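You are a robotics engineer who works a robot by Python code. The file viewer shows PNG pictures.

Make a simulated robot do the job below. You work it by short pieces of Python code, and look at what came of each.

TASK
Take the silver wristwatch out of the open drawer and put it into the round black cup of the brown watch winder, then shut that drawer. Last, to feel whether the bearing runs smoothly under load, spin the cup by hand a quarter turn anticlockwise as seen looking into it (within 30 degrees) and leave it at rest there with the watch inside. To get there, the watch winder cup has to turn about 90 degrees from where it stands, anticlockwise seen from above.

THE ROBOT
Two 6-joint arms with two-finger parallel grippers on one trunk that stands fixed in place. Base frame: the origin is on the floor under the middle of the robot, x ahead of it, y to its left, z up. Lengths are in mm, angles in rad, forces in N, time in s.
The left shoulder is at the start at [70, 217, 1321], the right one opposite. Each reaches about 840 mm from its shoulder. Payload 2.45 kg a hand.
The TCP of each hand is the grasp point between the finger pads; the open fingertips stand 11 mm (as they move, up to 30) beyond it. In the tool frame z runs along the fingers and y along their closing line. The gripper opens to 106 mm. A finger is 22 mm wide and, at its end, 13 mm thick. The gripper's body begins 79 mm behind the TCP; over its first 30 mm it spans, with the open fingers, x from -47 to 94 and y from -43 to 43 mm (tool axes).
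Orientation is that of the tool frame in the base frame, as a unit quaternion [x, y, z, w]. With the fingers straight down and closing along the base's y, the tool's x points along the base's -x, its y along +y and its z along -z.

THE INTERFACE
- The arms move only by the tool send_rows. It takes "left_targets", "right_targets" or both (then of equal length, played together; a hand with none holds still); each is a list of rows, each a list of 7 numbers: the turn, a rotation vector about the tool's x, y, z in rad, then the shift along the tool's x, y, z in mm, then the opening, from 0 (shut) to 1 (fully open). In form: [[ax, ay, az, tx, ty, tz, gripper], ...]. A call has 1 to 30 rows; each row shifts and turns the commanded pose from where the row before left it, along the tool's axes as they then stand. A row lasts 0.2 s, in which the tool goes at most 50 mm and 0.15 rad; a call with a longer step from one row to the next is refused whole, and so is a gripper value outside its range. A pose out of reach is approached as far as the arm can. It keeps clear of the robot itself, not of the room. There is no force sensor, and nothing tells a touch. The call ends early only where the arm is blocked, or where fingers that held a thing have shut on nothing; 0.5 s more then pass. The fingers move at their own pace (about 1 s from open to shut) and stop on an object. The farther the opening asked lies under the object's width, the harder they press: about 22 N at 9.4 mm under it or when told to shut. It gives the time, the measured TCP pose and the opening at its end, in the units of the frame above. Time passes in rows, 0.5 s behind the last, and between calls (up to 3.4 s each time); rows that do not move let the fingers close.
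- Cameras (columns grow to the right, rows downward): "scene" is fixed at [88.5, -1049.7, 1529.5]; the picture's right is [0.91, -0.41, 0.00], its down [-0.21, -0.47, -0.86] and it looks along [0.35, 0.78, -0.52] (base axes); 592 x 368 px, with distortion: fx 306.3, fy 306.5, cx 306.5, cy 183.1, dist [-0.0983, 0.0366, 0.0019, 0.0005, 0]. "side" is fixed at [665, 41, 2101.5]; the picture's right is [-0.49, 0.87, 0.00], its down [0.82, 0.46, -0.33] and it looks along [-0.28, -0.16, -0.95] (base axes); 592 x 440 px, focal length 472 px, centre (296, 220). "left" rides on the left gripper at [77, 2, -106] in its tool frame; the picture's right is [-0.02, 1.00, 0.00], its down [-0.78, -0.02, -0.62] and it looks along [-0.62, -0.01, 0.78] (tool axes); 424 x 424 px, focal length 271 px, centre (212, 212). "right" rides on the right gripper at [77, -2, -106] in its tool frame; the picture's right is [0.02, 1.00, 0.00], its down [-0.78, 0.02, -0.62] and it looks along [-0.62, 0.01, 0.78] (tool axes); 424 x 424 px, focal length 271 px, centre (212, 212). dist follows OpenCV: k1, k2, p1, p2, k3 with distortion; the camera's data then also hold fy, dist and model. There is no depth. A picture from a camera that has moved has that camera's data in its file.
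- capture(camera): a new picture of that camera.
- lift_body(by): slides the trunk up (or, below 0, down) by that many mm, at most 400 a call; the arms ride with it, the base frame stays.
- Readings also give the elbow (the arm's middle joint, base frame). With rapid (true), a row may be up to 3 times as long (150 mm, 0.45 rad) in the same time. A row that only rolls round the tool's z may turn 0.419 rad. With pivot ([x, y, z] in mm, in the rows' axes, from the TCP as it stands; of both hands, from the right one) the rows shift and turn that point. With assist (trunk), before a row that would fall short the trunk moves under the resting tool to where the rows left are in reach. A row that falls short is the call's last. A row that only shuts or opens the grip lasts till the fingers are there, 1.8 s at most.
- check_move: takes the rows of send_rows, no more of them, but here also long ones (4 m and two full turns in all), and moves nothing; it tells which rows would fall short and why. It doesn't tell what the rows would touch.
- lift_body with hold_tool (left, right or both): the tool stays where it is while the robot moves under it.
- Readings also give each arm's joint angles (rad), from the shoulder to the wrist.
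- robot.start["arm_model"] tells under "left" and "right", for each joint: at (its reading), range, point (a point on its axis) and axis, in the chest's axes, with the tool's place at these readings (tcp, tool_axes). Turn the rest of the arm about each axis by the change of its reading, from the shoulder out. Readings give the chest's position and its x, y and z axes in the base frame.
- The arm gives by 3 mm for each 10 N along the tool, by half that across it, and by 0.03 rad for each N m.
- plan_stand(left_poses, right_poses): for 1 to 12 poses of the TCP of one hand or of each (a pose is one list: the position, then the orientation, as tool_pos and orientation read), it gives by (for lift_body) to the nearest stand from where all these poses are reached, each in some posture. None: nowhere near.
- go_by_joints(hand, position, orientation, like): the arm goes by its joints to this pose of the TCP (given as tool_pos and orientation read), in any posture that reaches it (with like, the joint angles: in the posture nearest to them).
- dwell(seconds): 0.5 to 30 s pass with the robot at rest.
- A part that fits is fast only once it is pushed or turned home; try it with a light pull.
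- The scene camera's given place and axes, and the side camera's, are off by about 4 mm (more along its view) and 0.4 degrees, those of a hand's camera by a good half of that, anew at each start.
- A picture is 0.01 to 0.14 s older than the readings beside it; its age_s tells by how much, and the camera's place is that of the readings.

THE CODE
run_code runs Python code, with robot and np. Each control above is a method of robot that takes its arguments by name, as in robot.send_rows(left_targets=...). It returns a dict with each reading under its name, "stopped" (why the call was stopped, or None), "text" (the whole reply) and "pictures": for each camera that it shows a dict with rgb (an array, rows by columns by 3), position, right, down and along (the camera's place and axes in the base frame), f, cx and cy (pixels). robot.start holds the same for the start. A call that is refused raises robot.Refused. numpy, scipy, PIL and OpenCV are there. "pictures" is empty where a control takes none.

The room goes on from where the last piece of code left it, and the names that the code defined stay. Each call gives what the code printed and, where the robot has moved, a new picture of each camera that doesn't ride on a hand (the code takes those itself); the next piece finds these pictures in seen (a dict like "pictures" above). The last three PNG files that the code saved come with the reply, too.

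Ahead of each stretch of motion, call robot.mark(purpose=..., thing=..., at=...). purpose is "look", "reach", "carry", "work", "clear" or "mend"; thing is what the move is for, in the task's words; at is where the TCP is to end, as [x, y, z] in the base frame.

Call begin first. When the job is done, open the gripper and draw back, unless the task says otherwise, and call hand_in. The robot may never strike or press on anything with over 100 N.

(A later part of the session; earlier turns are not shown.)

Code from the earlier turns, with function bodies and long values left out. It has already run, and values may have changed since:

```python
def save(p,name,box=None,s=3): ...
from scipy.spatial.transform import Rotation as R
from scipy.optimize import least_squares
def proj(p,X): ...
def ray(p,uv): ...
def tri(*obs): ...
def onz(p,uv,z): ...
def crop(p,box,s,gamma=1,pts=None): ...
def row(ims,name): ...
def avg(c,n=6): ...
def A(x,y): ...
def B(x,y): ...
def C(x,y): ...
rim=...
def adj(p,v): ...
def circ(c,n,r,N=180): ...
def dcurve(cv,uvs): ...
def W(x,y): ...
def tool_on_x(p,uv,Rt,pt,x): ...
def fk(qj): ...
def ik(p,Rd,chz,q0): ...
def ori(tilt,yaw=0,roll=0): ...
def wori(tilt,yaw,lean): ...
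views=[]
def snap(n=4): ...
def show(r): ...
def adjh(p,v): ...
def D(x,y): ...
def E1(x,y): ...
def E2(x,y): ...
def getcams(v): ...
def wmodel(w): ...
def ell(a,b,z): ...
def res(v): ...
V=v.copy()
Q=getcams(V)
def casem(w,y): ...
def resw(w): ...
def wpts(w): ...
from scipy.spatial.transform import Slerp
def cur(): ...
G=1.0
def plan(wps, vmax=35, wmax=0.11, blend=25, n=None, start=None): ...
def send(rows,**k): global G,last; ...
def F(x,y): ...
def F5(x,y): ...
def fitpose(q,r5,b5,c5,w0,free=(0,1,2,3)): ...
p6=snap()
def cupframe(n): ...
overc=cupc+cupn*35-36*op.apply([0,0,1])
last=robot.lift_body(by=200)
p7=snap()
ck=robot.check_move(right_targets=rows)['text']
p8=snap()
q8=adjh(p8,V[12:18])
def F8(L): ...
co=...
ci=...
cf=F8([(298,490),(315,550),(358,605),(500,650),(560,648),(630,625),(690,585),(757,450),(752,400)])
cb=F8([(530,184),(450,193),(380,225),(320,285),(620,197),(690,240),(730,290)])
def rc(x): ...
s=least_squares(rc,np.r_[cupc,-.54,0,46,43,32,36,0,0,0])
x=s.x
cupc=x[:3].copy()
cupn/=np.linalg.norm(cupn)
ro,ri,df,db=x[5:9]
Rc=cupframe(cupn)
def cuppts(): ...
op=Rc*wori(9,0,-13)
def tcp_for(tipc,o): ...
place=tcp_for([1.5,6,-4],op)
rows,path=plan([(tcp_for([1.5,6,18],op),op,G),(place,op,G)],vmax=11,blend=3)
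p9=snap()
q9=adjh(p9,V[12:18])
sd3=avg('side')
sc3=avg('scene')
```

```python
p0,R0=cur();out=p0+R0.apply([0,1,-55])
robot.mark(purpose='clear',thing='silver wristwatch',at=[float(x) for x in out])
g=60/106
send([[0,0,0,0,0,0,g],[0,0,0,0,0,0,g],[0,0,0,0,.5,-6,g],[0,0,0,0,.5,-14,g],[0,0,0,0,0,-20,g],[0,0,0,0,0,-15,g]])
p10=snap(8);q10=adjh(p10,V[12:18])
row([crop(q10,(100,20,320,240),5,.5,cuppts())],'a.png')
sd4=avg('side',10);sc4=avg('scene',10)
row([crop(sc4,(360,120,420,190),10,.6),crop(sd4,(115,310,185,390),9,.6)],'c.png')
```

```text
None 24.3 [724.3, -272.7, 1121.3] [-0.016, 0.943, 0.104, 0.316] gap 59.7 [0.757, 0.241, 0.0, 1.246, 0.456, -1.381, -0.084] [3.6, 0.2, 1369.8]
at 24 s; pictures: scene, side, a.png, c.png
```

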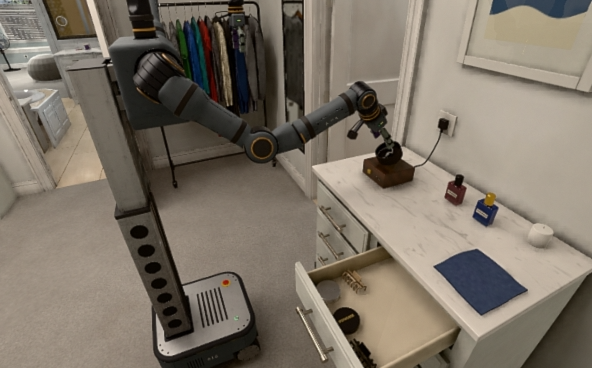

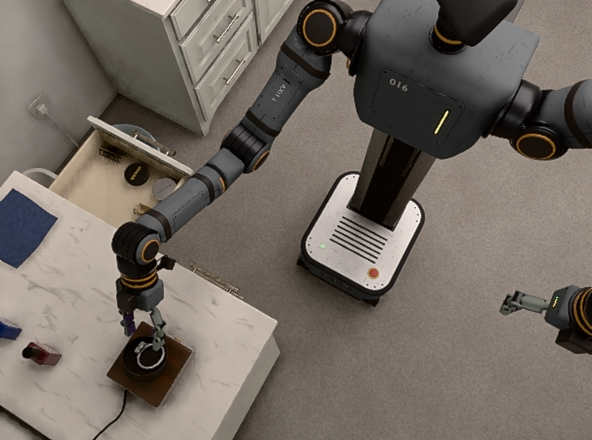

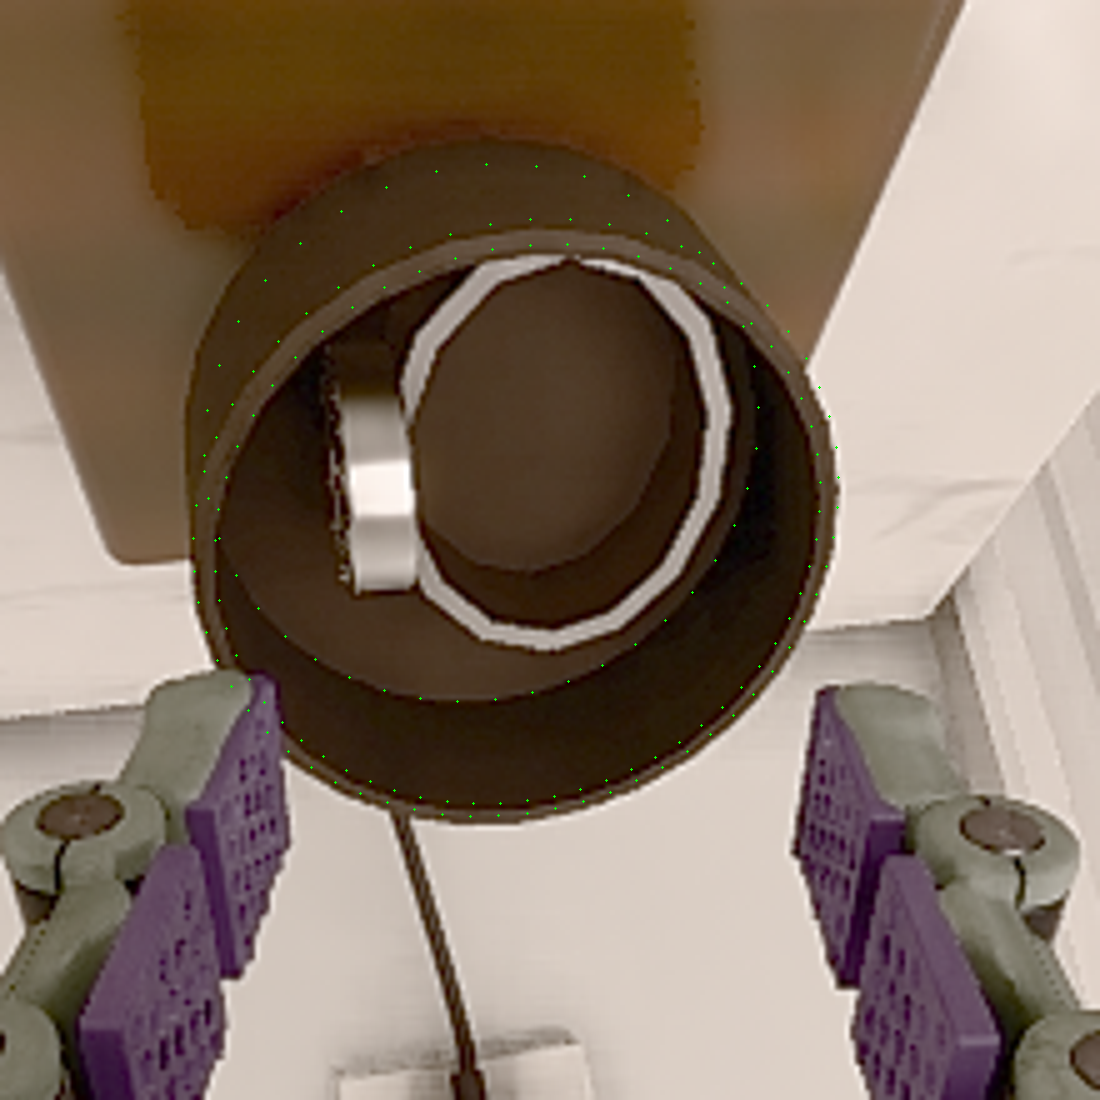

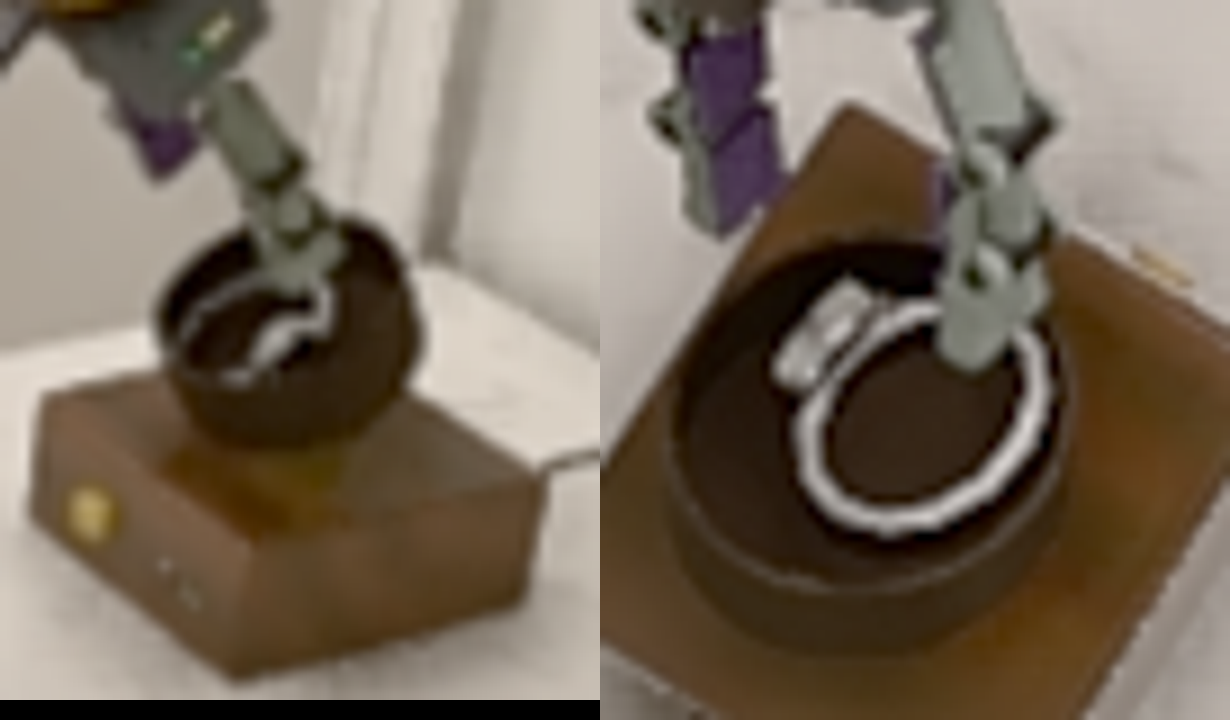

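```python
print('shut handle',tri((Q['scene'],A(162,348)),(Q['right'],C(652,255))),tri((Q['scene'],A(243,443)),(Q['right'],C(513,254))))
Qs=adj(sc4,V[0:6]);Qd=adj(sd4,V[6:12])
hp=np.array([[278,y,835.5] for y in np.linspace(-580,-737,12)])
row([crop(Qs,(280,290,350,368),9,1,hp),crop(Qd,(115,115,195,175),9,1,hp)],'a.png')
row([crop(Q['right'],(180,100,380,170),7),],'b.png')
def bar(x,y,z,o):return np.array([x,y,z])-o.apply([-17.5,0,14])
o0=wori(-8,0,8);o1=wori(22,0,14)
wps=[(np.array([600,-380,1085]),wori(22,0,-3),.45),(bar(290,-628,930,o0),o0,0),(bar(252,-630,885,o0),o0,0),(bar(256,-630,835.5,o0),o0,0)]
rows,path=plan(wps,vmax=40,blend=12)
qq=np.array(last['right_joint angles'])
for p,o in path:
    qq,e=ik(p,o,1370,qq);print(p.round(0),(p+o.apply([0,0,30])).round(0),qq.round(2),round(e,1))
print(robot.check_move(right_targets=rows)['text'])
r2,path2=plan([(bar(540,-630,835.5,o1),o1,0)],vmax=28,start=path[-1])
for p,o in path2:
    qq,e=ik(p,o,1370,qq);print(p.round(0),(p+o.apply([-17.5,0,14])).round(1),qq.round(2),round(e,1))
```

```text
shut handle (array([ 534.4, -200.6,  833.4]), [array([ 0.1, -0. ]), array([ 0.2, -0.2])]) (array([ 535.5, -356.6,  835.3]), [array([ 0.3, -0.1]), array([ 0.2, -0.5])])
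[ 715. -281. 1118.] [ 732. -275. 1095.] [ 0.74  0.25  0.    1.26  0.45 -1.4  -0.08] 0.0
[ 695. -298. 1113.] [ 712. -293. 1088.] [ 0.7   0.29  0.    1.32  0.47 -1.46 -0.06] 0.0
[ 666. -323. 1104.] [ 681. -319. 1079.] [ 0.64  0.36  0.    1.4   0.49 -1.54 -0.04] 0.0
[ 637. -348. 1096.] [ 650. -345. 1069.] [ 0.58  0.43  0.    1.46  0.53 -1.6  -0.02] 0.0
[ 608. -373. 1087.] [ 620. -371. 1060.] [ 0.52  0.51  0.    1.52  0.57 -1.65 -0.  ] 0.0
[ 579. -396. 1076.] [ 589. -395. 1048.] [ 0.45  0.6   0.    1.57  0.64 -1.67  0.02] 0.0
[ 549. -419. 1063.] [ 558. -418. 1035.] [ 0.36  0.71  0.    1.61  0.73 -1.65  0.04] 0.0
[ 519. -441. 1051.] [ 527. -441. 1021.] [ 0.26  0.82  0.    1.64  0.83 -1.62  0.06] 0.0
[ 490. -463. 1038.] [ 496. -464. 1008.] [ 0.14  0.95  0.    1.66  0.93 -1.56  0.08] 0.0
[ 460. -486. 1025.] [ 465. -487.  996.] [ 0.01  1.09  0.    1.67  1.05 -1.48  0.1 ] 0.0
[ 430. -508. 1013.] [ 433. -510.  983.] [-0.15  1.25  0.    1.67  1.18 -1.35  0.11] 0.0
[ 400. -531. 1000.] [ 402. -533.  970.] [-0.46  1.57  0.    1.66  1.45 -1.07  0.14] 0.5
[ 371. -553.  987.] [ 371. -556.  957.] [-0.51  1.57  0.    1.6   1.46 -1.09  0.09] 8.2
[ 341. -576.  974.] [ 340. -579.  945.] [-0.56  1.57  0.    1.54  1.48 -1.09  0.03] 14.0
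[ 311. -598.  962.] [ 309. -602.  932.] [-0.63  1.57  0.    1.47  1.5  -1.08 -0.04] 17.7
[ 282. -620.  948.] [ 278. -624.  919.] [-0.7   1.57  0.    1.41  1.53 -1.06 -0.1 ] 19.1
[ 255. -627.  923.] [ 251. -631.  894.] [-0.81  1.57  0.    1.39  1.55 -0.95 -0.11] 17.7
[ 238. -628.  891.] [ 234. -632.  861.] [-0.92  1.57  0.    1.4   1.56 -0.8  -0.09] 7.2
[ 240. -628.  865.] [ 235. -632.  835.] [-0.67  1.3   0.    1.36  1.26 -0.97 -0.14] 0.0
[ 241. -628.  852.] [ 236. -632.  822.] [-0.57  1.19  0.    1.31  1.16 -1.03 -0.18] 0.0
right hand would fall short: row 12, 13, 14, 15, 16 (row 12: the arm can't take that pose from this posture; short by 3.0 mm and 0.0 rad; another posture of the arm reaches the last pose; with assist the robot looks for a place from which the rows are in reach)
[ 250. -628.  851.] [ 265.5 -630.   835.4] [-0.53  1.17  0.    1.3   1.14 -1.04 -0.19] 0.0
[ 268. -628.  851.] [ 284.6 -630.1  835.3] [-0.46  1.13  0.    1.28  1.09 -1.06 -0.21] 0.0
[ 296. -628.  850.] [ 313.2 -630.1  835.2] [-0.35  1.07  0.    1.24  1.01 -1.07 -0.24] 0.0
[ 324. -628.  849.] [ 341.7 -630.2  835.2] [-0.26  1.01  0.    1.2   0.95 -1.07 -0.27] 0.0
[ 352. -628.  848.] [ 370.2 -630.2  835.1] [-0.16  0.95  0.    1.15  0.89 -1.06 -0.31] 0.0
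[ 380. -628.  847.] [ 398.6 -630.2  835.1] [-0.06  0.9   0.    1.09  0.83 -1.04 -0.35] 0.0
[ 407. -628.  846.] [ 427.  -630.2  835.1] [ 0.03  0.85  0.    1.02  0.78 -1.01 -0.39] 0.0
[ 435. -628.  845.] [ 455.4 -630.2  835.2] [ 0.13  0.8   0.    0.94  0.74 -0.97 -0.44] 0.0
[ 463. -628.  844.] [ 483.6 -630.1  835.3] [ 0.23  0.75  0.    0.84  0.7  -0.91 -0.5 ] 0.0
[ 491. -628.  843.] [ 511.8 -630.1  835.4] [ 0.35  0.7   0.    0.71  0.67 -0.84 -0.58] 0.0
[ 509. -628.  842.] [ 530.6 -630.   835.5] [ 0.44  0.67  0.    0.59  0.66 -0.78 -0.64] 0.0
[ 519. -628.  842.] [ 540.  -630.   835.5] [ 0.5   0.66  0.    0.52  0.66 -0.74 -0.68] 0.0
at 24 s; pictures: scene, side, a.png, b.png
```

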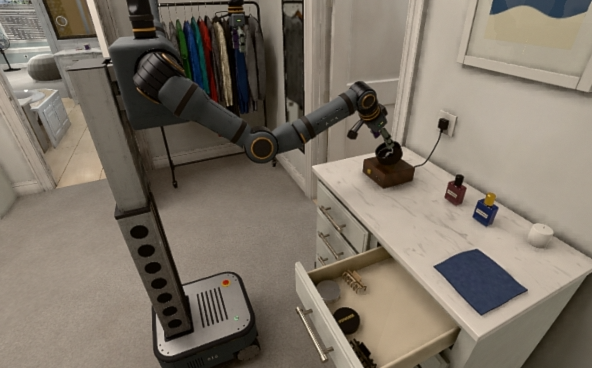

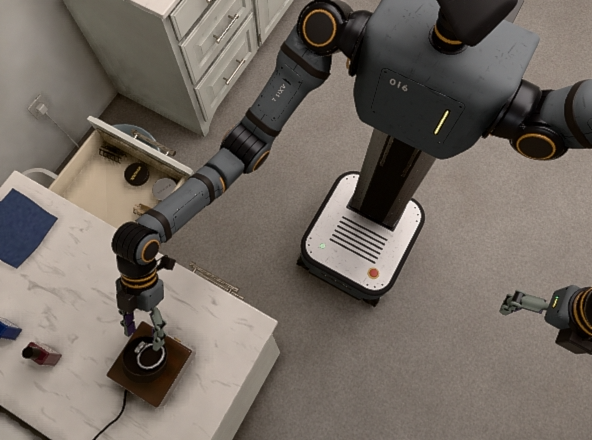

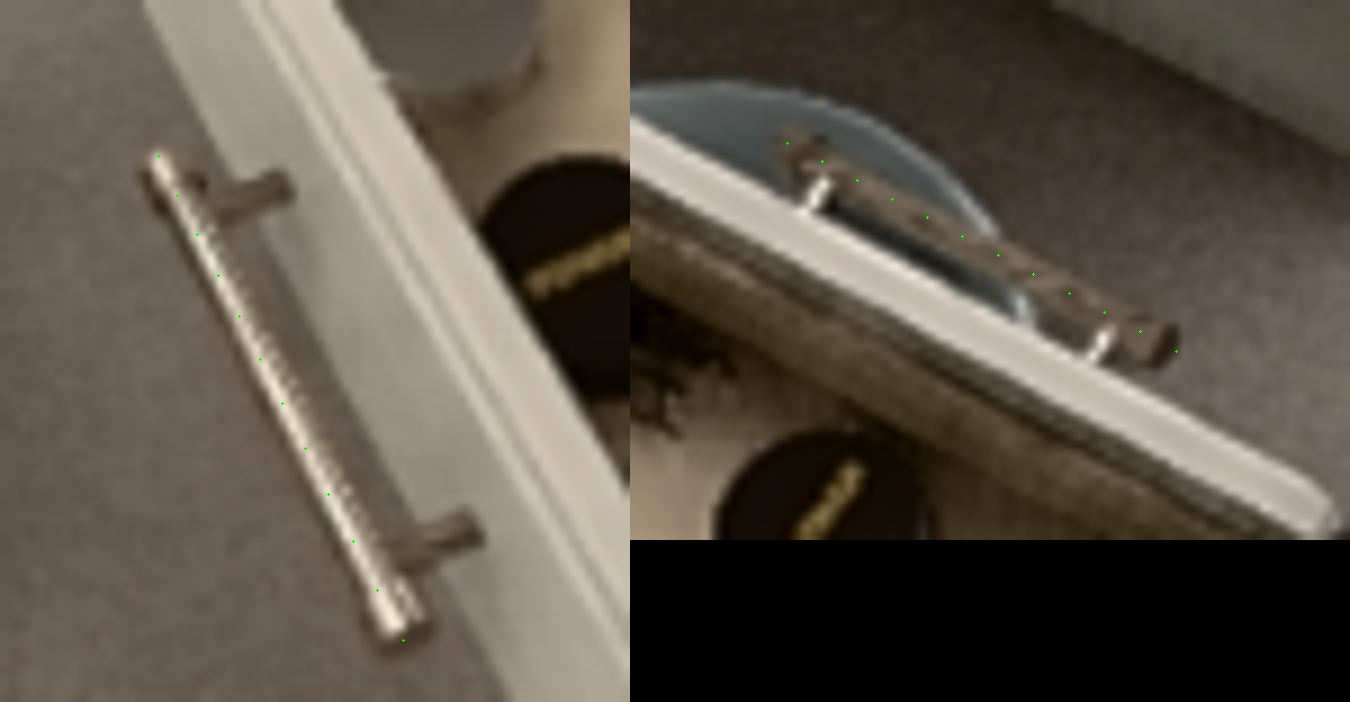

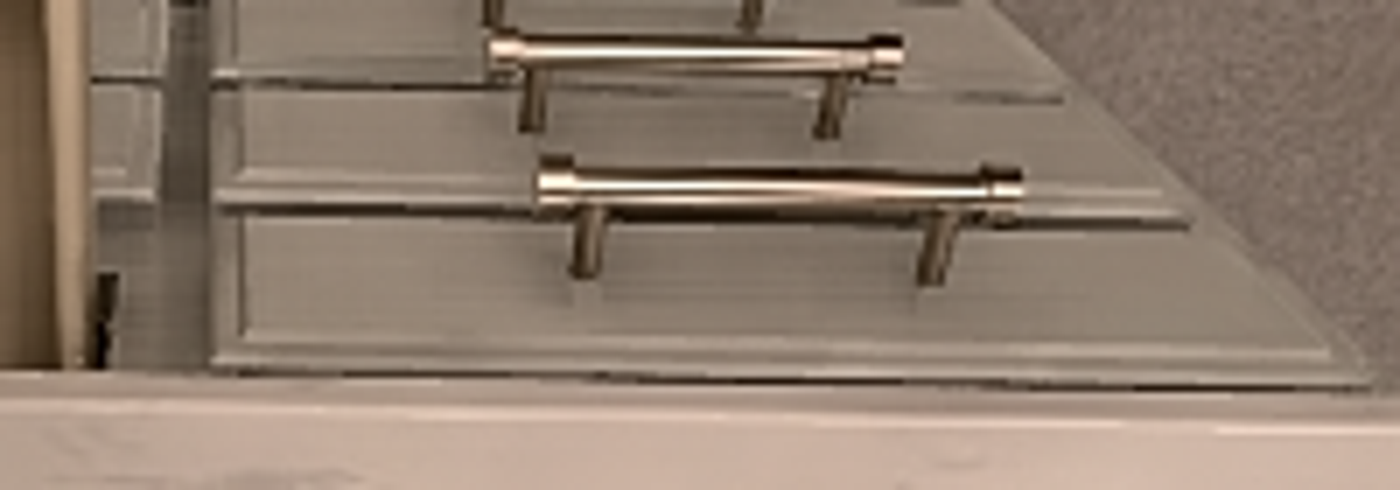

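```python
o0=wori(-5,0,8)
pre=bar(254,-628,834,o0)
wps=[(np.array([530,-335,1025]),wori(20,0,-4),.3),(np.array([295,-430,868]),wori(0,0,4),0),(np.array([236,-520,850]),o0,0),(pre,o0,0)]
rows,path=plan(wps,vmax=42,blend=25)
qq=np.array(last['right_joint angles']);ok=True
for p,o in path:
    qq,e=ik(p,o,1370,qq);print(p.round(0),qq.round(2),round(e,1));ok&=e<.5 and qq[1]<1.45
ck=robot.check_move(right_targets=rows)['text'];print(ck,ok)
if ok and ck.startswith('every row'):
    robot.mark(purpose='reach',thing='open drawer',at=[float(x) for x in pre])
    send(rows)
    p11=snap();q11=adjh(p11,V[12:18]);row([crop(q11,(0,0,424,424),2.5,.8,hp)],'a.png')
```

```text
[ 713. -276. 1115.] [ 0.73  0.25  0.    1.28  0.45 -1.4  -0.07] 0.0
[ 689. -284. 1104.] [ 0.66  0.27  0.    1.37  0.46 -1.45 -0.05] 0.0
[ 654. -295. 1086.] [ 0.56  0.32  0.    1.49  0.48 -1.51 -0.01] 0.0
[ 618. -307. 1069.] [ 0.46  0.38  0.    1.59  0.51 -1.56  0.03] 0.0
[ 583. -318. 1051.] [ 0.35  0.44  0.    1.68  0.54 -1.59  0.07] 0.0
[ 548. -329. 1033.] [ 0.25  0.51  0.    1.76  0.59 -1.61  0.12] 0.0
[ 514. -342. 1014.] [ 0.14  0.59  0.    1.82  0.64 -1.59  0.16] 0.0
[ 481. -355.  993.] [ 0.03  0.68  0.    1.87  0.69 -1.55  0.2 ] 0.0
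[ 449. -368.  971.] [-0.09  0.77  0.    1.9   0.74 -1.49  0.23] 0.0
[ 417. -381.  949.] [-0.2   0.86  0.    1.91  0.79 -1.42  0.27] 0.0
[ 384. -394.  928.] [-0.32  0.94  0.    1.92  0.82 -1.35  0.3 ] 0.0
[ 352. -407.  906.] [-0.43  1.    0.    1.92  0.84 -1.28  0.32] 0.0
[ 320. -421.  885.] [-0.53  1.04  0.    1.9   0.85 -1.21  0.32] 0.0
[ 291. -441.  869.] [-0.62  1.1   0.    1.87  0.87 -1.14  0.33] 0.0
[ 268. -472.  860.] [-0.72  1.21  0.    1.82  0.94 -1.03  0.34] 0.0
[ 247. -506.  853.] [-0.81  1.32  0.    1.75  1.02 -0.92  0.33] 0.0
[ 238. -544.  850.] [-0.86  1.37  0.    1.65  1.12 -0.84  0.23] 0.0
[ 237. -585.  850.] [-0.8   1.33  0.    1.51  1.2  -0.85  0.05] 0.0
[ 238. -612.  849.] [-0.72  1.28  0.    1.4   1.23 -0.88 -0.08] 0.0
[ 238. -626.  849.] [-0.67  1.25  0.    1.35  1.23 -0.9  -0.15] 0.0
every row is in reach True
None 29.6 [238.8, -627.9, 848.3] [0.0, 0.997, -0.069, -0.043] gap 0.0 [-0.67, 1.255, 0.0, 1.339, 1.243, -0.899, -0.164] [2.6, -0.4, 1369.4]
at 30 s; pictures: scene, side, a.png
```

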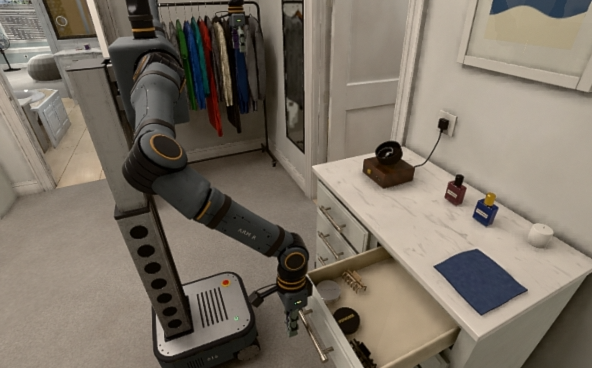

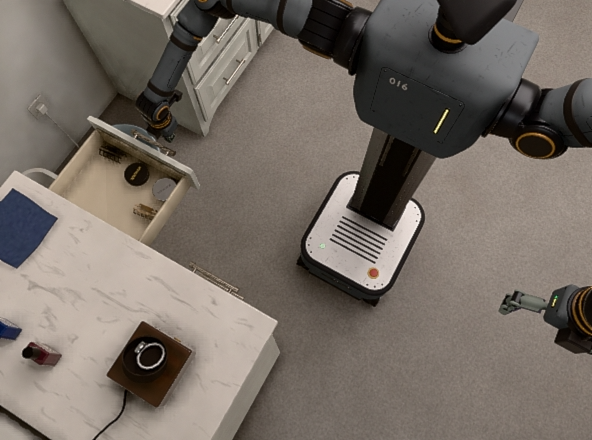

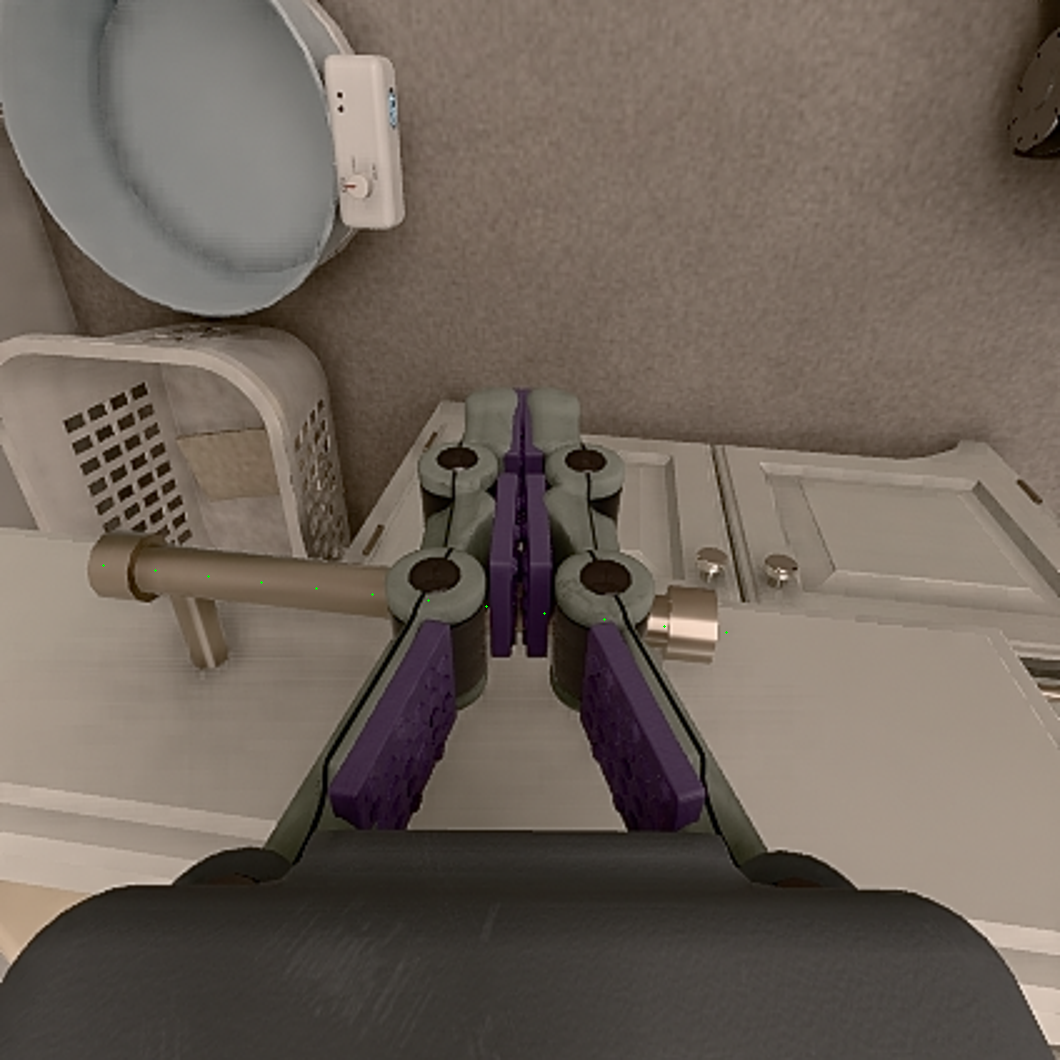

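```python
p0,R0=cur();b0=p0+R0.apply([-17.5,0,14]);b1=np.array([537,-630,835.])
sp=np.array([7,10,9,11,16,21,25,25,25,25,25,23,20,16,12,8,5,3.]);s=np.cumsum(sp)/sp.sum()
sl=Slerp([0,1],R.concatenate([R0,o1]))
def torows(path,g):
    pp,Rp=cur();rows=[]
    for p,Rn in path:
        rows.append([float(a) for a in np.r_[(Rp.inv()*Rn).as_rotvec(),Rp.inv().apply(p-pp),g]]);pp,Rp=p,Rn
    return rows
path=[(bar(*(b0+(b1-b0)*a),sl(min(a,1))),sl(min(a,1))) for a in s]
rows=torows(path,0.0)
ck=robot.check_move(right_targets=rows)['text'];print(ck)
if ck.startswith('every row'):
    robot.mark(purpose='work',thing='open drawer',at=[float(x) for x in path[-1][0]])
    send(rows);print(path[-1][0],cur()[0]+cur()[1].apply([-17.5,0,14]),(cur()[1]*o1.inv()).as_rotvec())
    p12=snap();q12=adjh(p12,V[12:18]);hp2=hp+[535-278,0,0];hp3=np.r_[hp2,hp2+[0,380,0]]
    row([crop(q12,(0,0,424,424),2.5,.8,hp3)],'a.png')
    Qs=adj(avg('scene'),V[0:6]);Qd=adj(avg('side'),V[6:12])
    row([crop(Qs,(305,180,485,368),5,1,hp3),crop(Qd,(10,140,260,310),3.5,1,hp3)],'b.png')
```

```text
every row is in reach
None 33.6 [513.3, -628.7, 839.5] [-0.019, 0.976, -0.117, 0.185] gap 0.0 [0.464, 0.668, 0.0, 0.557, 0.67, -0.763, -0.66] [1.3, 0.2, 1370.8]
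[ 515.53  -628.446  841.234] [ 534.704 -630.391  833.077] [ 0.007  0.008 -0.008]
at 34 s; pictures: scene, side, a.png, b.png
```

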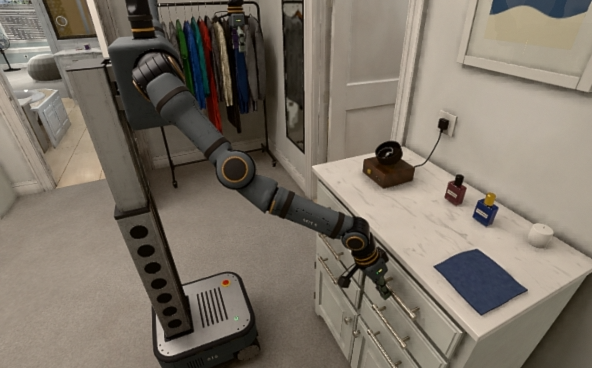

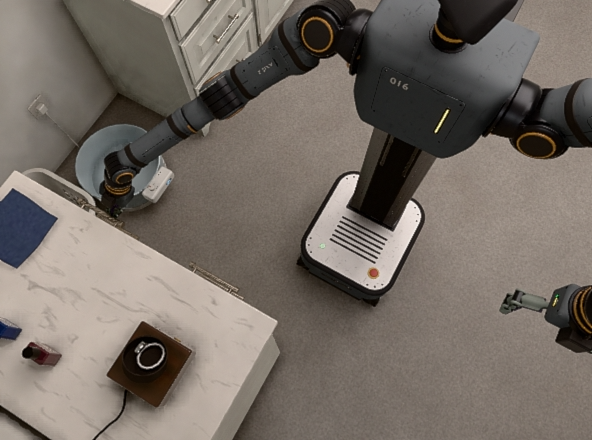

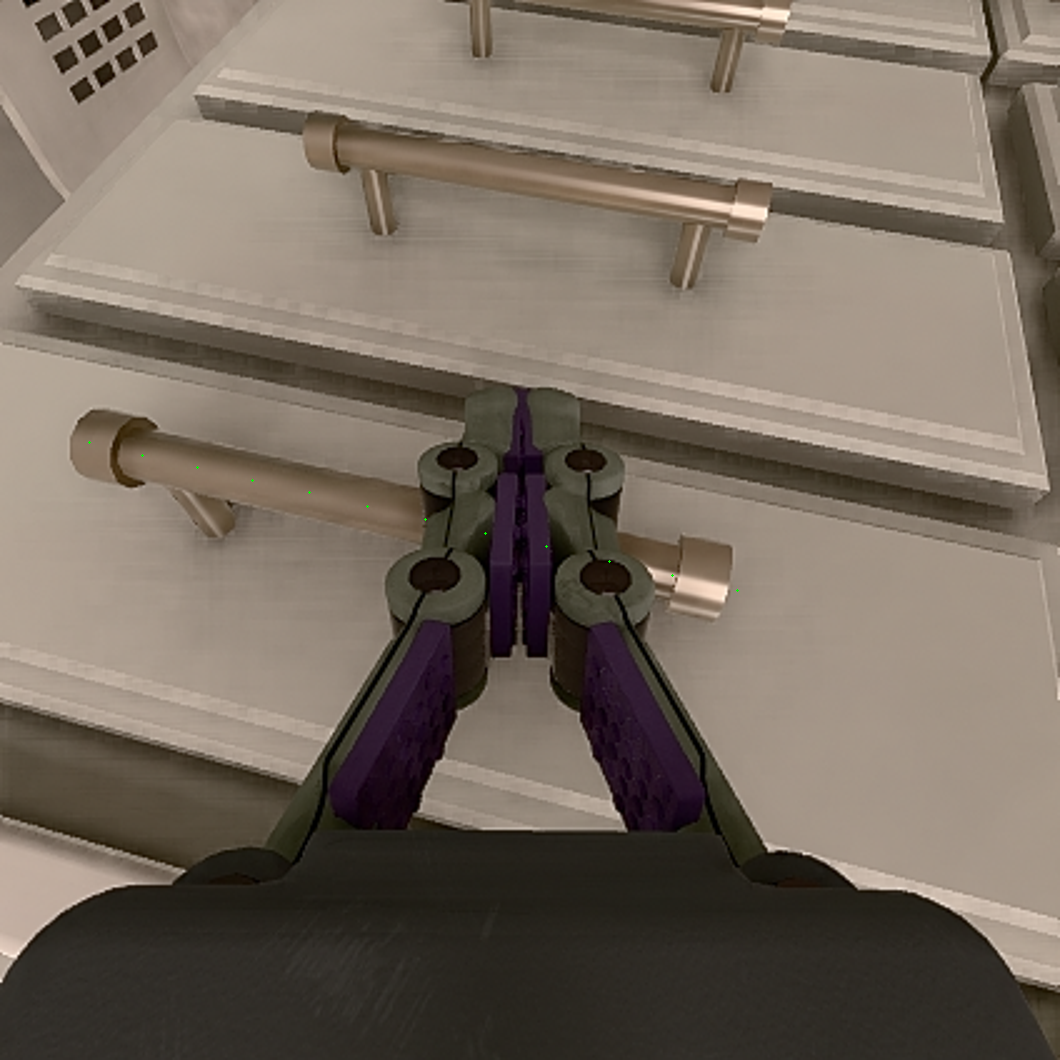

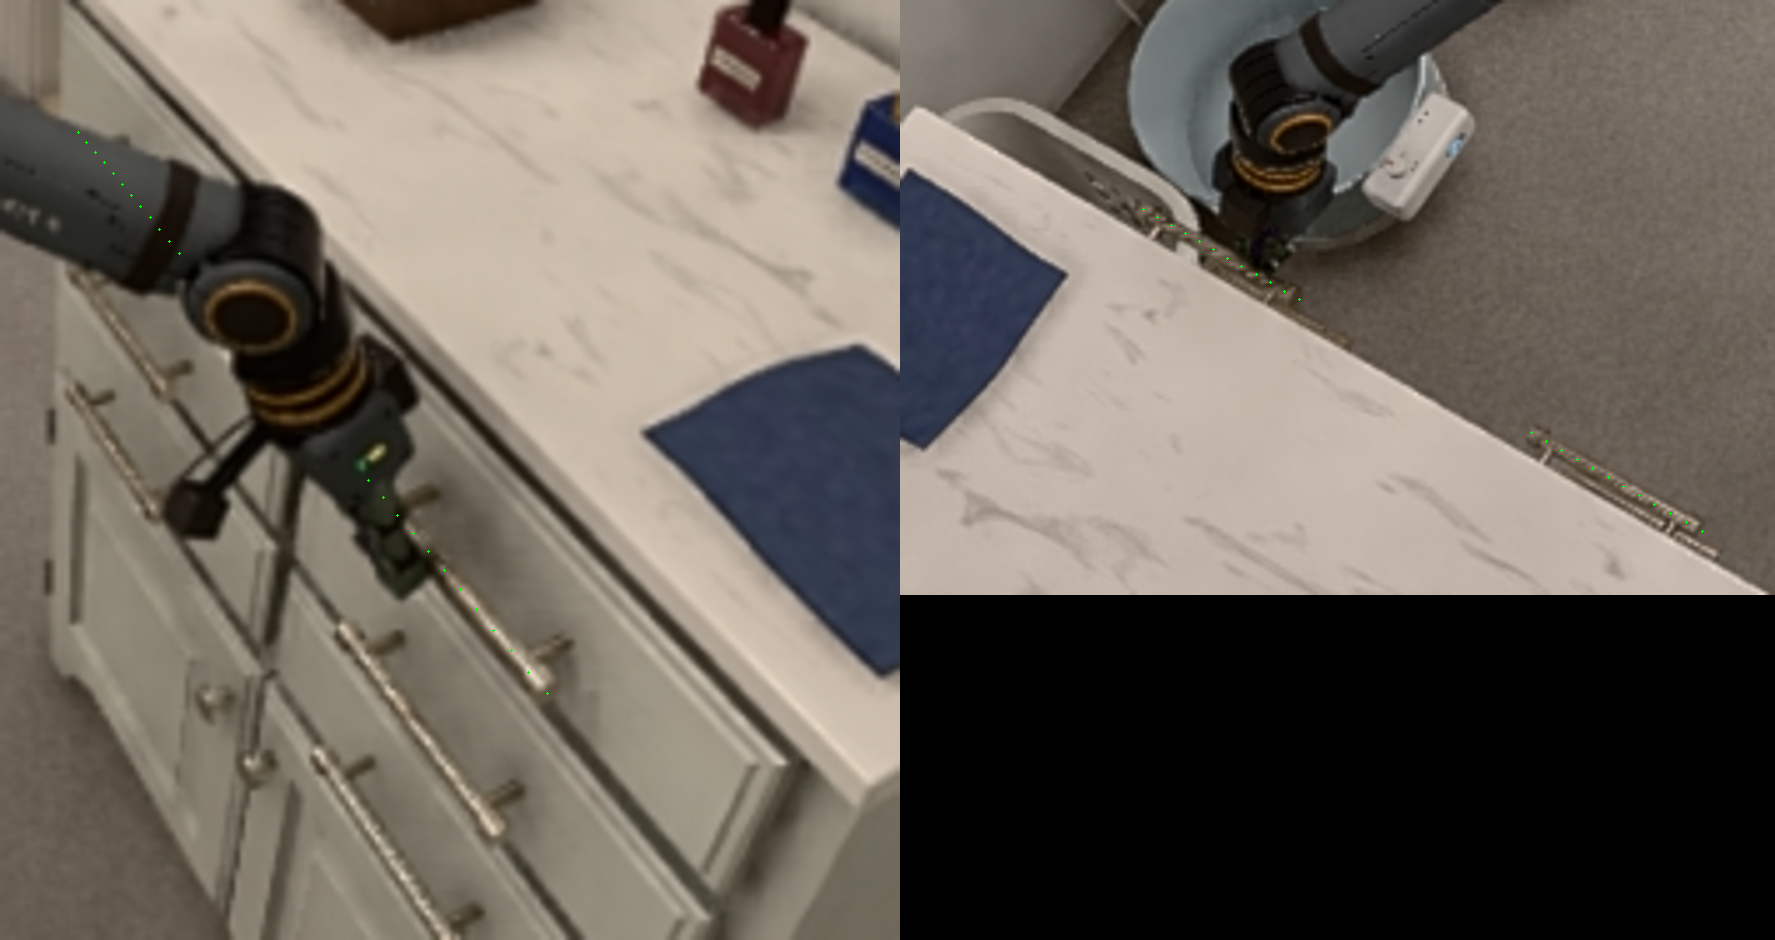

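```python
for a,b in [((112,447),(700,577)),((325,140),(750,209))]:
    s=least_squares(lambda x:(proj(q12,[x+[0,-72,0],x+[0,72,0]])-[D(*a),D(*b)]).ravel(),np.array([535.,-660,800]));print(s.x,s.cost)
os0=Rc*ori(0,0,-45)
p0,R0=cur()
prec=cupc+cupn*45
wps=[(p0+[-35,25,45],R0,0.1),(np.array([500,-520,1000]),wori(22,-12,8),.55),(np.array([665,-325,1118]),Rc*ori(0,0,-40),1),(cupc+cupn*72,os0,1),(prec,os0,1)]
rows,path=plan(wps,vmax=42,blend=18)
qq=np.array(last['right_joint angles'])
for p,o in path:
    qq,e=ik(p,o,1370,qq);print(p.round(0),[Rc.inv().apply(p+o.apply([0,y,12])-cupc).round(0) for y in(-60,60)],qq.round(2),round(e,1))
print(robot.check_move(right_targets=rows)['text'])
```

```text
[ 536.096 -660.26   834.144] 0.4584009367870814
[ 535.509 -660.461  700.11 ] 0.20878930627332387
[ 506. -623.  849.] [array([-328., -424.,  -66.]), array([-340., -307.,  -90.])] [ 0.35  0.7   0.    0.73  0.67 -0.82 -0.56] 0.0
[ 491. -612.  869.] [array([-332., -413.,  -42.]), array([-344., -296.,  -66.])] [ 0.18  0.76  0.    0.98  0.7  -0.89 -0.41] 0.0
[ 482. -592.  900.] [array([-327., -393.,  -10.]), array([-335., -276.,  -34.])] [ 0.04  0.85  0.    1.22  0.73 -0.97 -0.21] 0.0
[ 487. -569.  933.] [array([-311., -371.,   17.]), array([-312., -253.,   -7.])] [-0.    0.9   0.    1.38  0.73 -1.06 -0.04] 0.0
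[ 494. -545.  965.] [array([-294., -347.,   43.]), array([-287., -230.,   19.])] [-0.01  0.94  0.    1.5   0.73 -1.16  0.11] 0.0
[ 502. -521.  996.] [array([-276., -323.,   66.]), array([-261., -206.,   42.])] [ 0.03  0.95  0.    1.59  0.73 -1.27  0.23] 0.0
[ 523. -493. 1016.] [array([-253., -295.,   74.]), array([-229., -179.,   52.])] [ 0.13  0.87  0.    1.62  0.68 -1.37  0.29] 0.0
[ 547. -465. 1033.] [array([-228., -265.,   76.]), array([-194., -151.,   58.])] [ 0.24  0.76  0.    1.61  0.61 -1.46  0.34] 0.0
[ 571. -437. 1050.] [array([-203., -235.,   79.]), array([-160., -124.,   64.])] [ 0.34  0.65  0.    1.59  0.54 -1.53  0.4 ] 0.0
[ 595. -408. 1068.] [array([-179., -205.,   81.]), array([-126.,  -98.,   70.])] [ 0.43  0.55  0.    1.57  0.47 -1.58  0.46] 0.0
[ 619. -380. 1085.] [array([-153., -174.,   84.]), array([-92., -71.,  76.])] [ 0.52  0.46  0.    1.53  0.39 -1.62  0.52] 0.0
[ 642. -352. 1102.] [array([-128., -143.,   86.]), array([-58., -45.,  82.])] [ 0.6   0.36  0.    1.48  0.33 -1.63  0.58] 0.0
[ 668. -323. 1116.] [array([-102., -112.,   85.]), array([-26., -20.,  85.])] [ 0.69  0.27  0.    1.41  0.25 -1.62  0.65] 0.0
[ 696. -295. 1120.] [array([-77., -82.,  76.]), array([ 4.,  7., 76.])] [ 0.78  0.18  0.    1.28  0.16 -1.58  0.68] 0.0
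[ 725. -269. 1120.] [array([-53., -54.,  62.]), array([31., 32., 62.])] [ 0.89  0.1   0.    1.1   0.08 -1.51  0.72] 0.0
[ 742. -259. 1109.] [array([-44., -44.,  45.]), array([41., 41., 45.])] [ 0.94  0.08  0.    0.97  0.06 -1.43  0.74] 0.0
[ 749. -258. 1099.] [array([-42., -42.,  33.]), array([42., 42., 33.])] [ 0.96  0.07  0.    0.9   0.05 -1.38  0.74] 0.0
every row is in reach
at 34 s; pictures: scene, side
```

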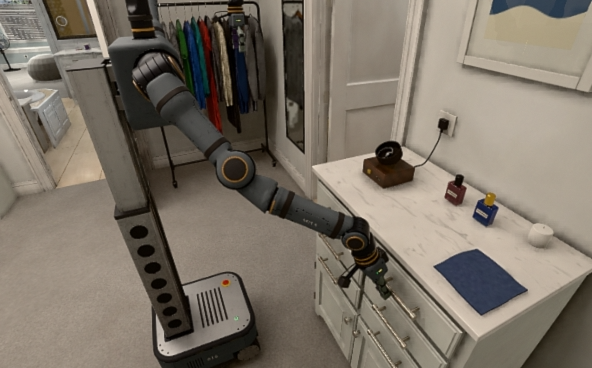

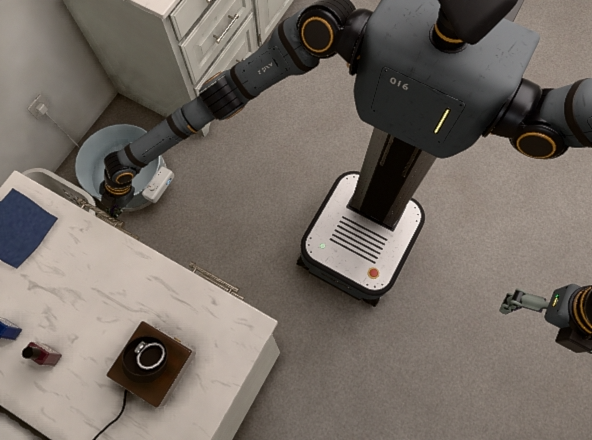

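```python
sd_before=avg('side',10);sc_before=avg('scene',10)
robot.mark(purpose='reach',thing='watch winder cup',at=[float(x) for x in prec])
send(rows)
p13=snap(8);q13=adjh(p13,V[12:18])
row([crop(q13,(95,30,325,260),5,.5,cuppts())],'a.png')
```

```text
None 38.3 [747.2, -257.4, 1098.6] [0.365, 0.898, 0.084, 0.231] gap 105.3 [0.934, 0.072, 0.0, 0.96, 0.047, -1.396, 0.731] [4.6, -0.0, 1369.9]
at 38 s; pictures: scene, side, a.png
```

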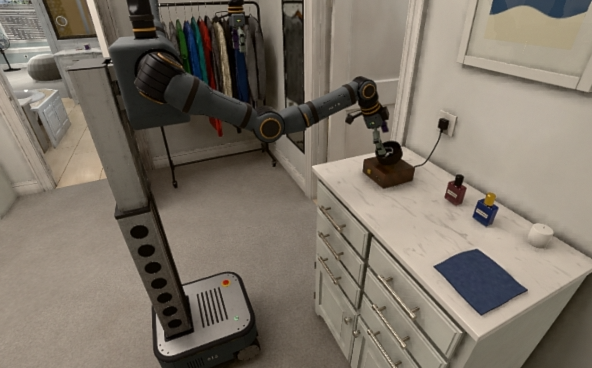

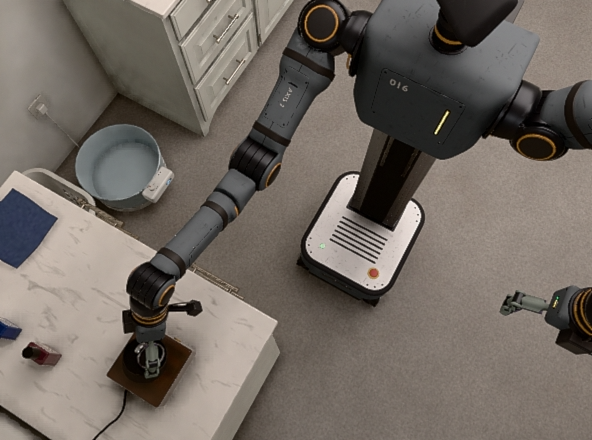

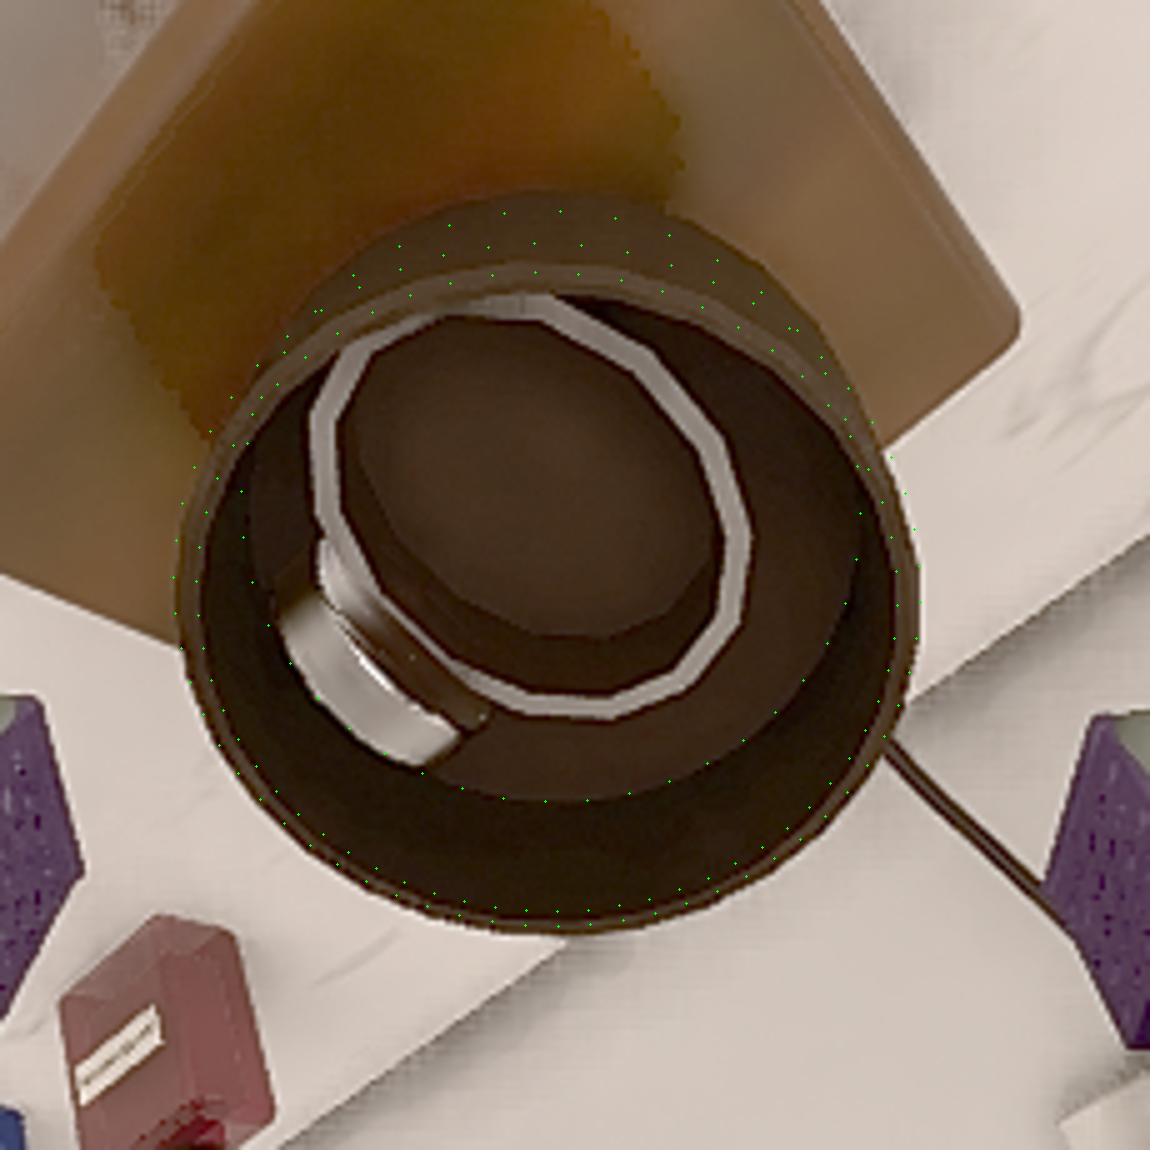

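```python
def F13(L):return np.array([(95+x/5,30+y/5) for x,y in L])
co2=F13([(540,263),(450,273),(370,305),(290,357),(220,440),(183,530),(176,610),(192,710),(250,800),(330,868),(440,920),(560,934),(680,914),(780,865),(860,790),(905,700),(921,600),(905,505),(860,420),(790,350),(710,298),(625,270)])
ci2=F13([(620,293),(700,322),(770,368),(840,438),(882,515),(897,600),(880,700),(835,785),(760,855),(670,900),(560,918),(440,903),(340,853),(265,785),(215,700),(200,610),(207,530),(240,450),(305,375)])
cf2=F13([(440,780),(500,797),(570,802),(660,785),(740,745),(805,680),(848,600),(860,520),(250,500)])
cb2=F13([(555,190),(470,200),(390,238),(650,203),(730,238),(800,300)])
def F10(L):return np.array([(100+x/5,20+y/5) for x,y in L])
co3=F10([(540,229),(450,240),(360,277),(280,338),(215,430),(192,530),(203,630),(290,750),(380,806),(480,825),(580,810),(680,762),(770,680),(820,580),(838,480),(818,390),(760,312),(690,262),(615,235)])
def rc(x):
    c=x[:3];n=np.array([x[3],x[4],1]);n/=np.linalg.norm(n);ro,ri,df,db=x[5:9];r=[]
    for q,dc,S in [(q8,x[12:15],(co,ci,cf,cb)),(q13,0,(co2,ci2,cf2,cb2))]:
        for (cc,rad),uv in zip([(c,ro),(c,ri),(c-n*df,ri),(c-n*db,ro)],S):r+=list(dcurve(proj(q,circ(cc+dc,n,rad)),uv)/.8)
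    r+=list(dcurve(proj(q10,circ(c+x[15:18],n,ro)),co3)/.8)
    for k in rim:r+=list(dcurve(proj(Q[k],circ(c+x[9:12],n,(ro+ri)/2+.3)),np.array(rim[k]))/.5)
    return np.r_[r,x[9:12]/2,x[12:18]/1.2]
s=least_squares(rc,np.r_[cupc,-.54,0,46,43,28,34,np.zeros(9)]);x=s.x;print(s.cost,x)
c2=x[:3].copy();n2=np.array([x[3],x[4],1]);n2/=np.linalg.norm(n2);print(n2,np.degrees(np.arccos(n2[2])))
p0,R0=cur();print('in tool',R0.inv().apply(c2-p0),R0.inv().apply(n2))
for uv,xx in zip(F13([(38,697),(1093,716),(86,872),(1044,888)]),[11,11,-11,-11]):print(tool_on_x(q13,uv,p13['tR'],p13['tp'],xx))
for p in views:print(p['tR'].inv().apply(p['position']-p['tp']).round(1),end=' ')
row([crop(sd4,(115,325,180,385),9,.6),crop(sd_before,(115,325,180,385),9,.6)],'b.png')
```

```text
45.97924263147688 [ 770.75  -259.611 1059.959   -0.53     0.007   45.899   43.159   29.071   33.748   -0.057   -0.215   -3.556   -1.219    0.897   -0.442   -0.67
    0.474    0.004]
[-0.468  0.006  0.884] 27.928775604994062
in tool [-2.636  0.587 45.226] [-0.015 -0.002 -1.   ]
[ 11.  -48.7   8.9]
[11.  55.   8.9]
[-11.  -48.8   9.8]
[-11.   55.4   9.7]
[  77.6   -3.2 -104.8] [  77.5   -1.7 -106.3] [  77.1   -1.9 -105.3] [  78.7   -0.8 -105.8] [  76.7   -1.4 -103.6] [  78.1   -1.8 -104.9] [  77.2   -3.1 -106.3] [  78.1   -1.4 -105.2] [  77.2   -1.4 -106.2] [  76.4   -0.7 -107. ] [  76.7   -2.5 -105.7] [  75.9   -2.2 -105.4] [  77.6   -2.4 -105.6] [  77.5    0.6 -106.7]
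at 38 s; pictures: b.png
```

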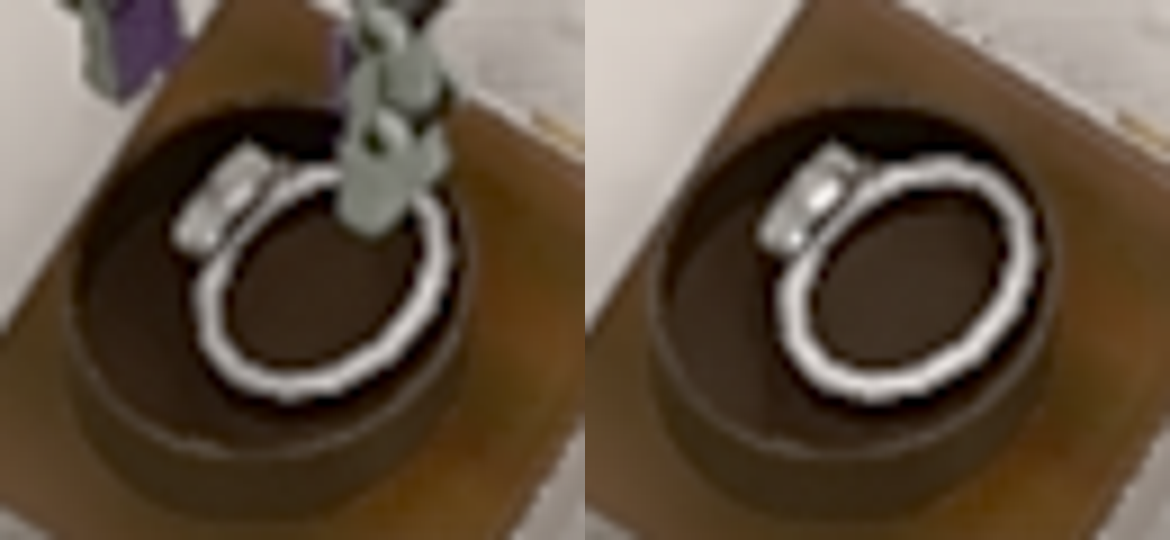

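```python
def camR(p):return R.from_matrix(np.c_[p['right'],p['down'],p['along']])
mp=np.mean([p['tR'].inv().apply(p['position']-p['tp']) for p in views],0);mR=R.concatenate([p['tR'].inv()*camR(p) for p in views]).mean()
M=mR.as_matrix();mount0=dict(position=mp,right=M[:,0],down=M[:,1],along=M[:,2],f=271.1,cx=212.,cy=212.)
fuv=F13([(38,697),(1093,716),(86,872),(1044,888)]);fX=np.array([[11,-52.4,11.3],[11,52.4,11.3],[-11,-52.4,11.3],[-11,52.4,11.3]])
s=least_squares(lambda v:np.r_[((proj(adj(mount0,v),fX)-fuv)/1.0).ravel(),v[:3]/2,(v[3:]-V[15:18])/.003],np.zeros(6));print(mp,s.x,s.cost)
mount=adj(mount0,s.x)
def incam(q,X):return camR(q).inv().apply(X-q['position'])
ct=camR(mount).apply(incam(q13,c2))+mount['position'];nt=camR(mount).apply(camR(q13).inv().apply(n2));print(ct,nt)
for uv in [D(523,390),F(357,420),F(635,426)]:print(tool_on_x(mount,uv,R.identity(),np.zeros(3),11))
```

```text
[  77.296   -1.707 -105.622] [ 1.548  1.335 -0.978 -0.002 -0.001 -0.001] 0.9512901175658204
[-2.13  -2.65  46.397] [-0.014 -0.004 -1.   ]
[11.  -0.  27.5]
[ 11.  -15.2  29.2]
[11.  15.2 29.1]
at 38 s; pictures: none, as the robot has not moved
```

```python
p0,R0=cur();tgt=p0+R0.apply(ct-3*nt);Rg=R0*R.from_rotvec(np.cross([0,0,1],-nt))
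rows,path=plan([(p0+R0.apply(ct+22*nt),Rg,1),(tgt,Rg,1)],vmax=17,blend=4)
robot.mark(purpose='reach',thing='watch winder cup',at=[float(x) for x in tgt])
send(rows+[[0,0,0,0,0,0,1.],[0,0,0,0,0,0,85.5/106]]);print(tgt)
p14=snap(8);m14=dict(mount,rgb=p14['rgb'])
row([crop(m14,(50,70,374,330),3.7,.5,circ(np.array([0,0,-3.]),np.array([0,0,1.]),45.9,60))],'a.png')
sd5=avg('side');sc5=avg('scene')
row([crop(sc5,(355,120,425,195),9,.6),crop(sd5,(100,310,200,410),7,.6)],'c.png')
```

```text
None 41.3 [769.8, -257.4, 1055.4] [0.368, 0.898, 0.086, 0.225] gap 93.3 [1.037, 0.07, 0.0, 0.642, 0.052, -1.19, 0.719] [5.1, 0.9, 1370.0]
[ 770.402 -261.625 1055.067]
at 41 s; pictures: scene, side, a.png, c.png
```

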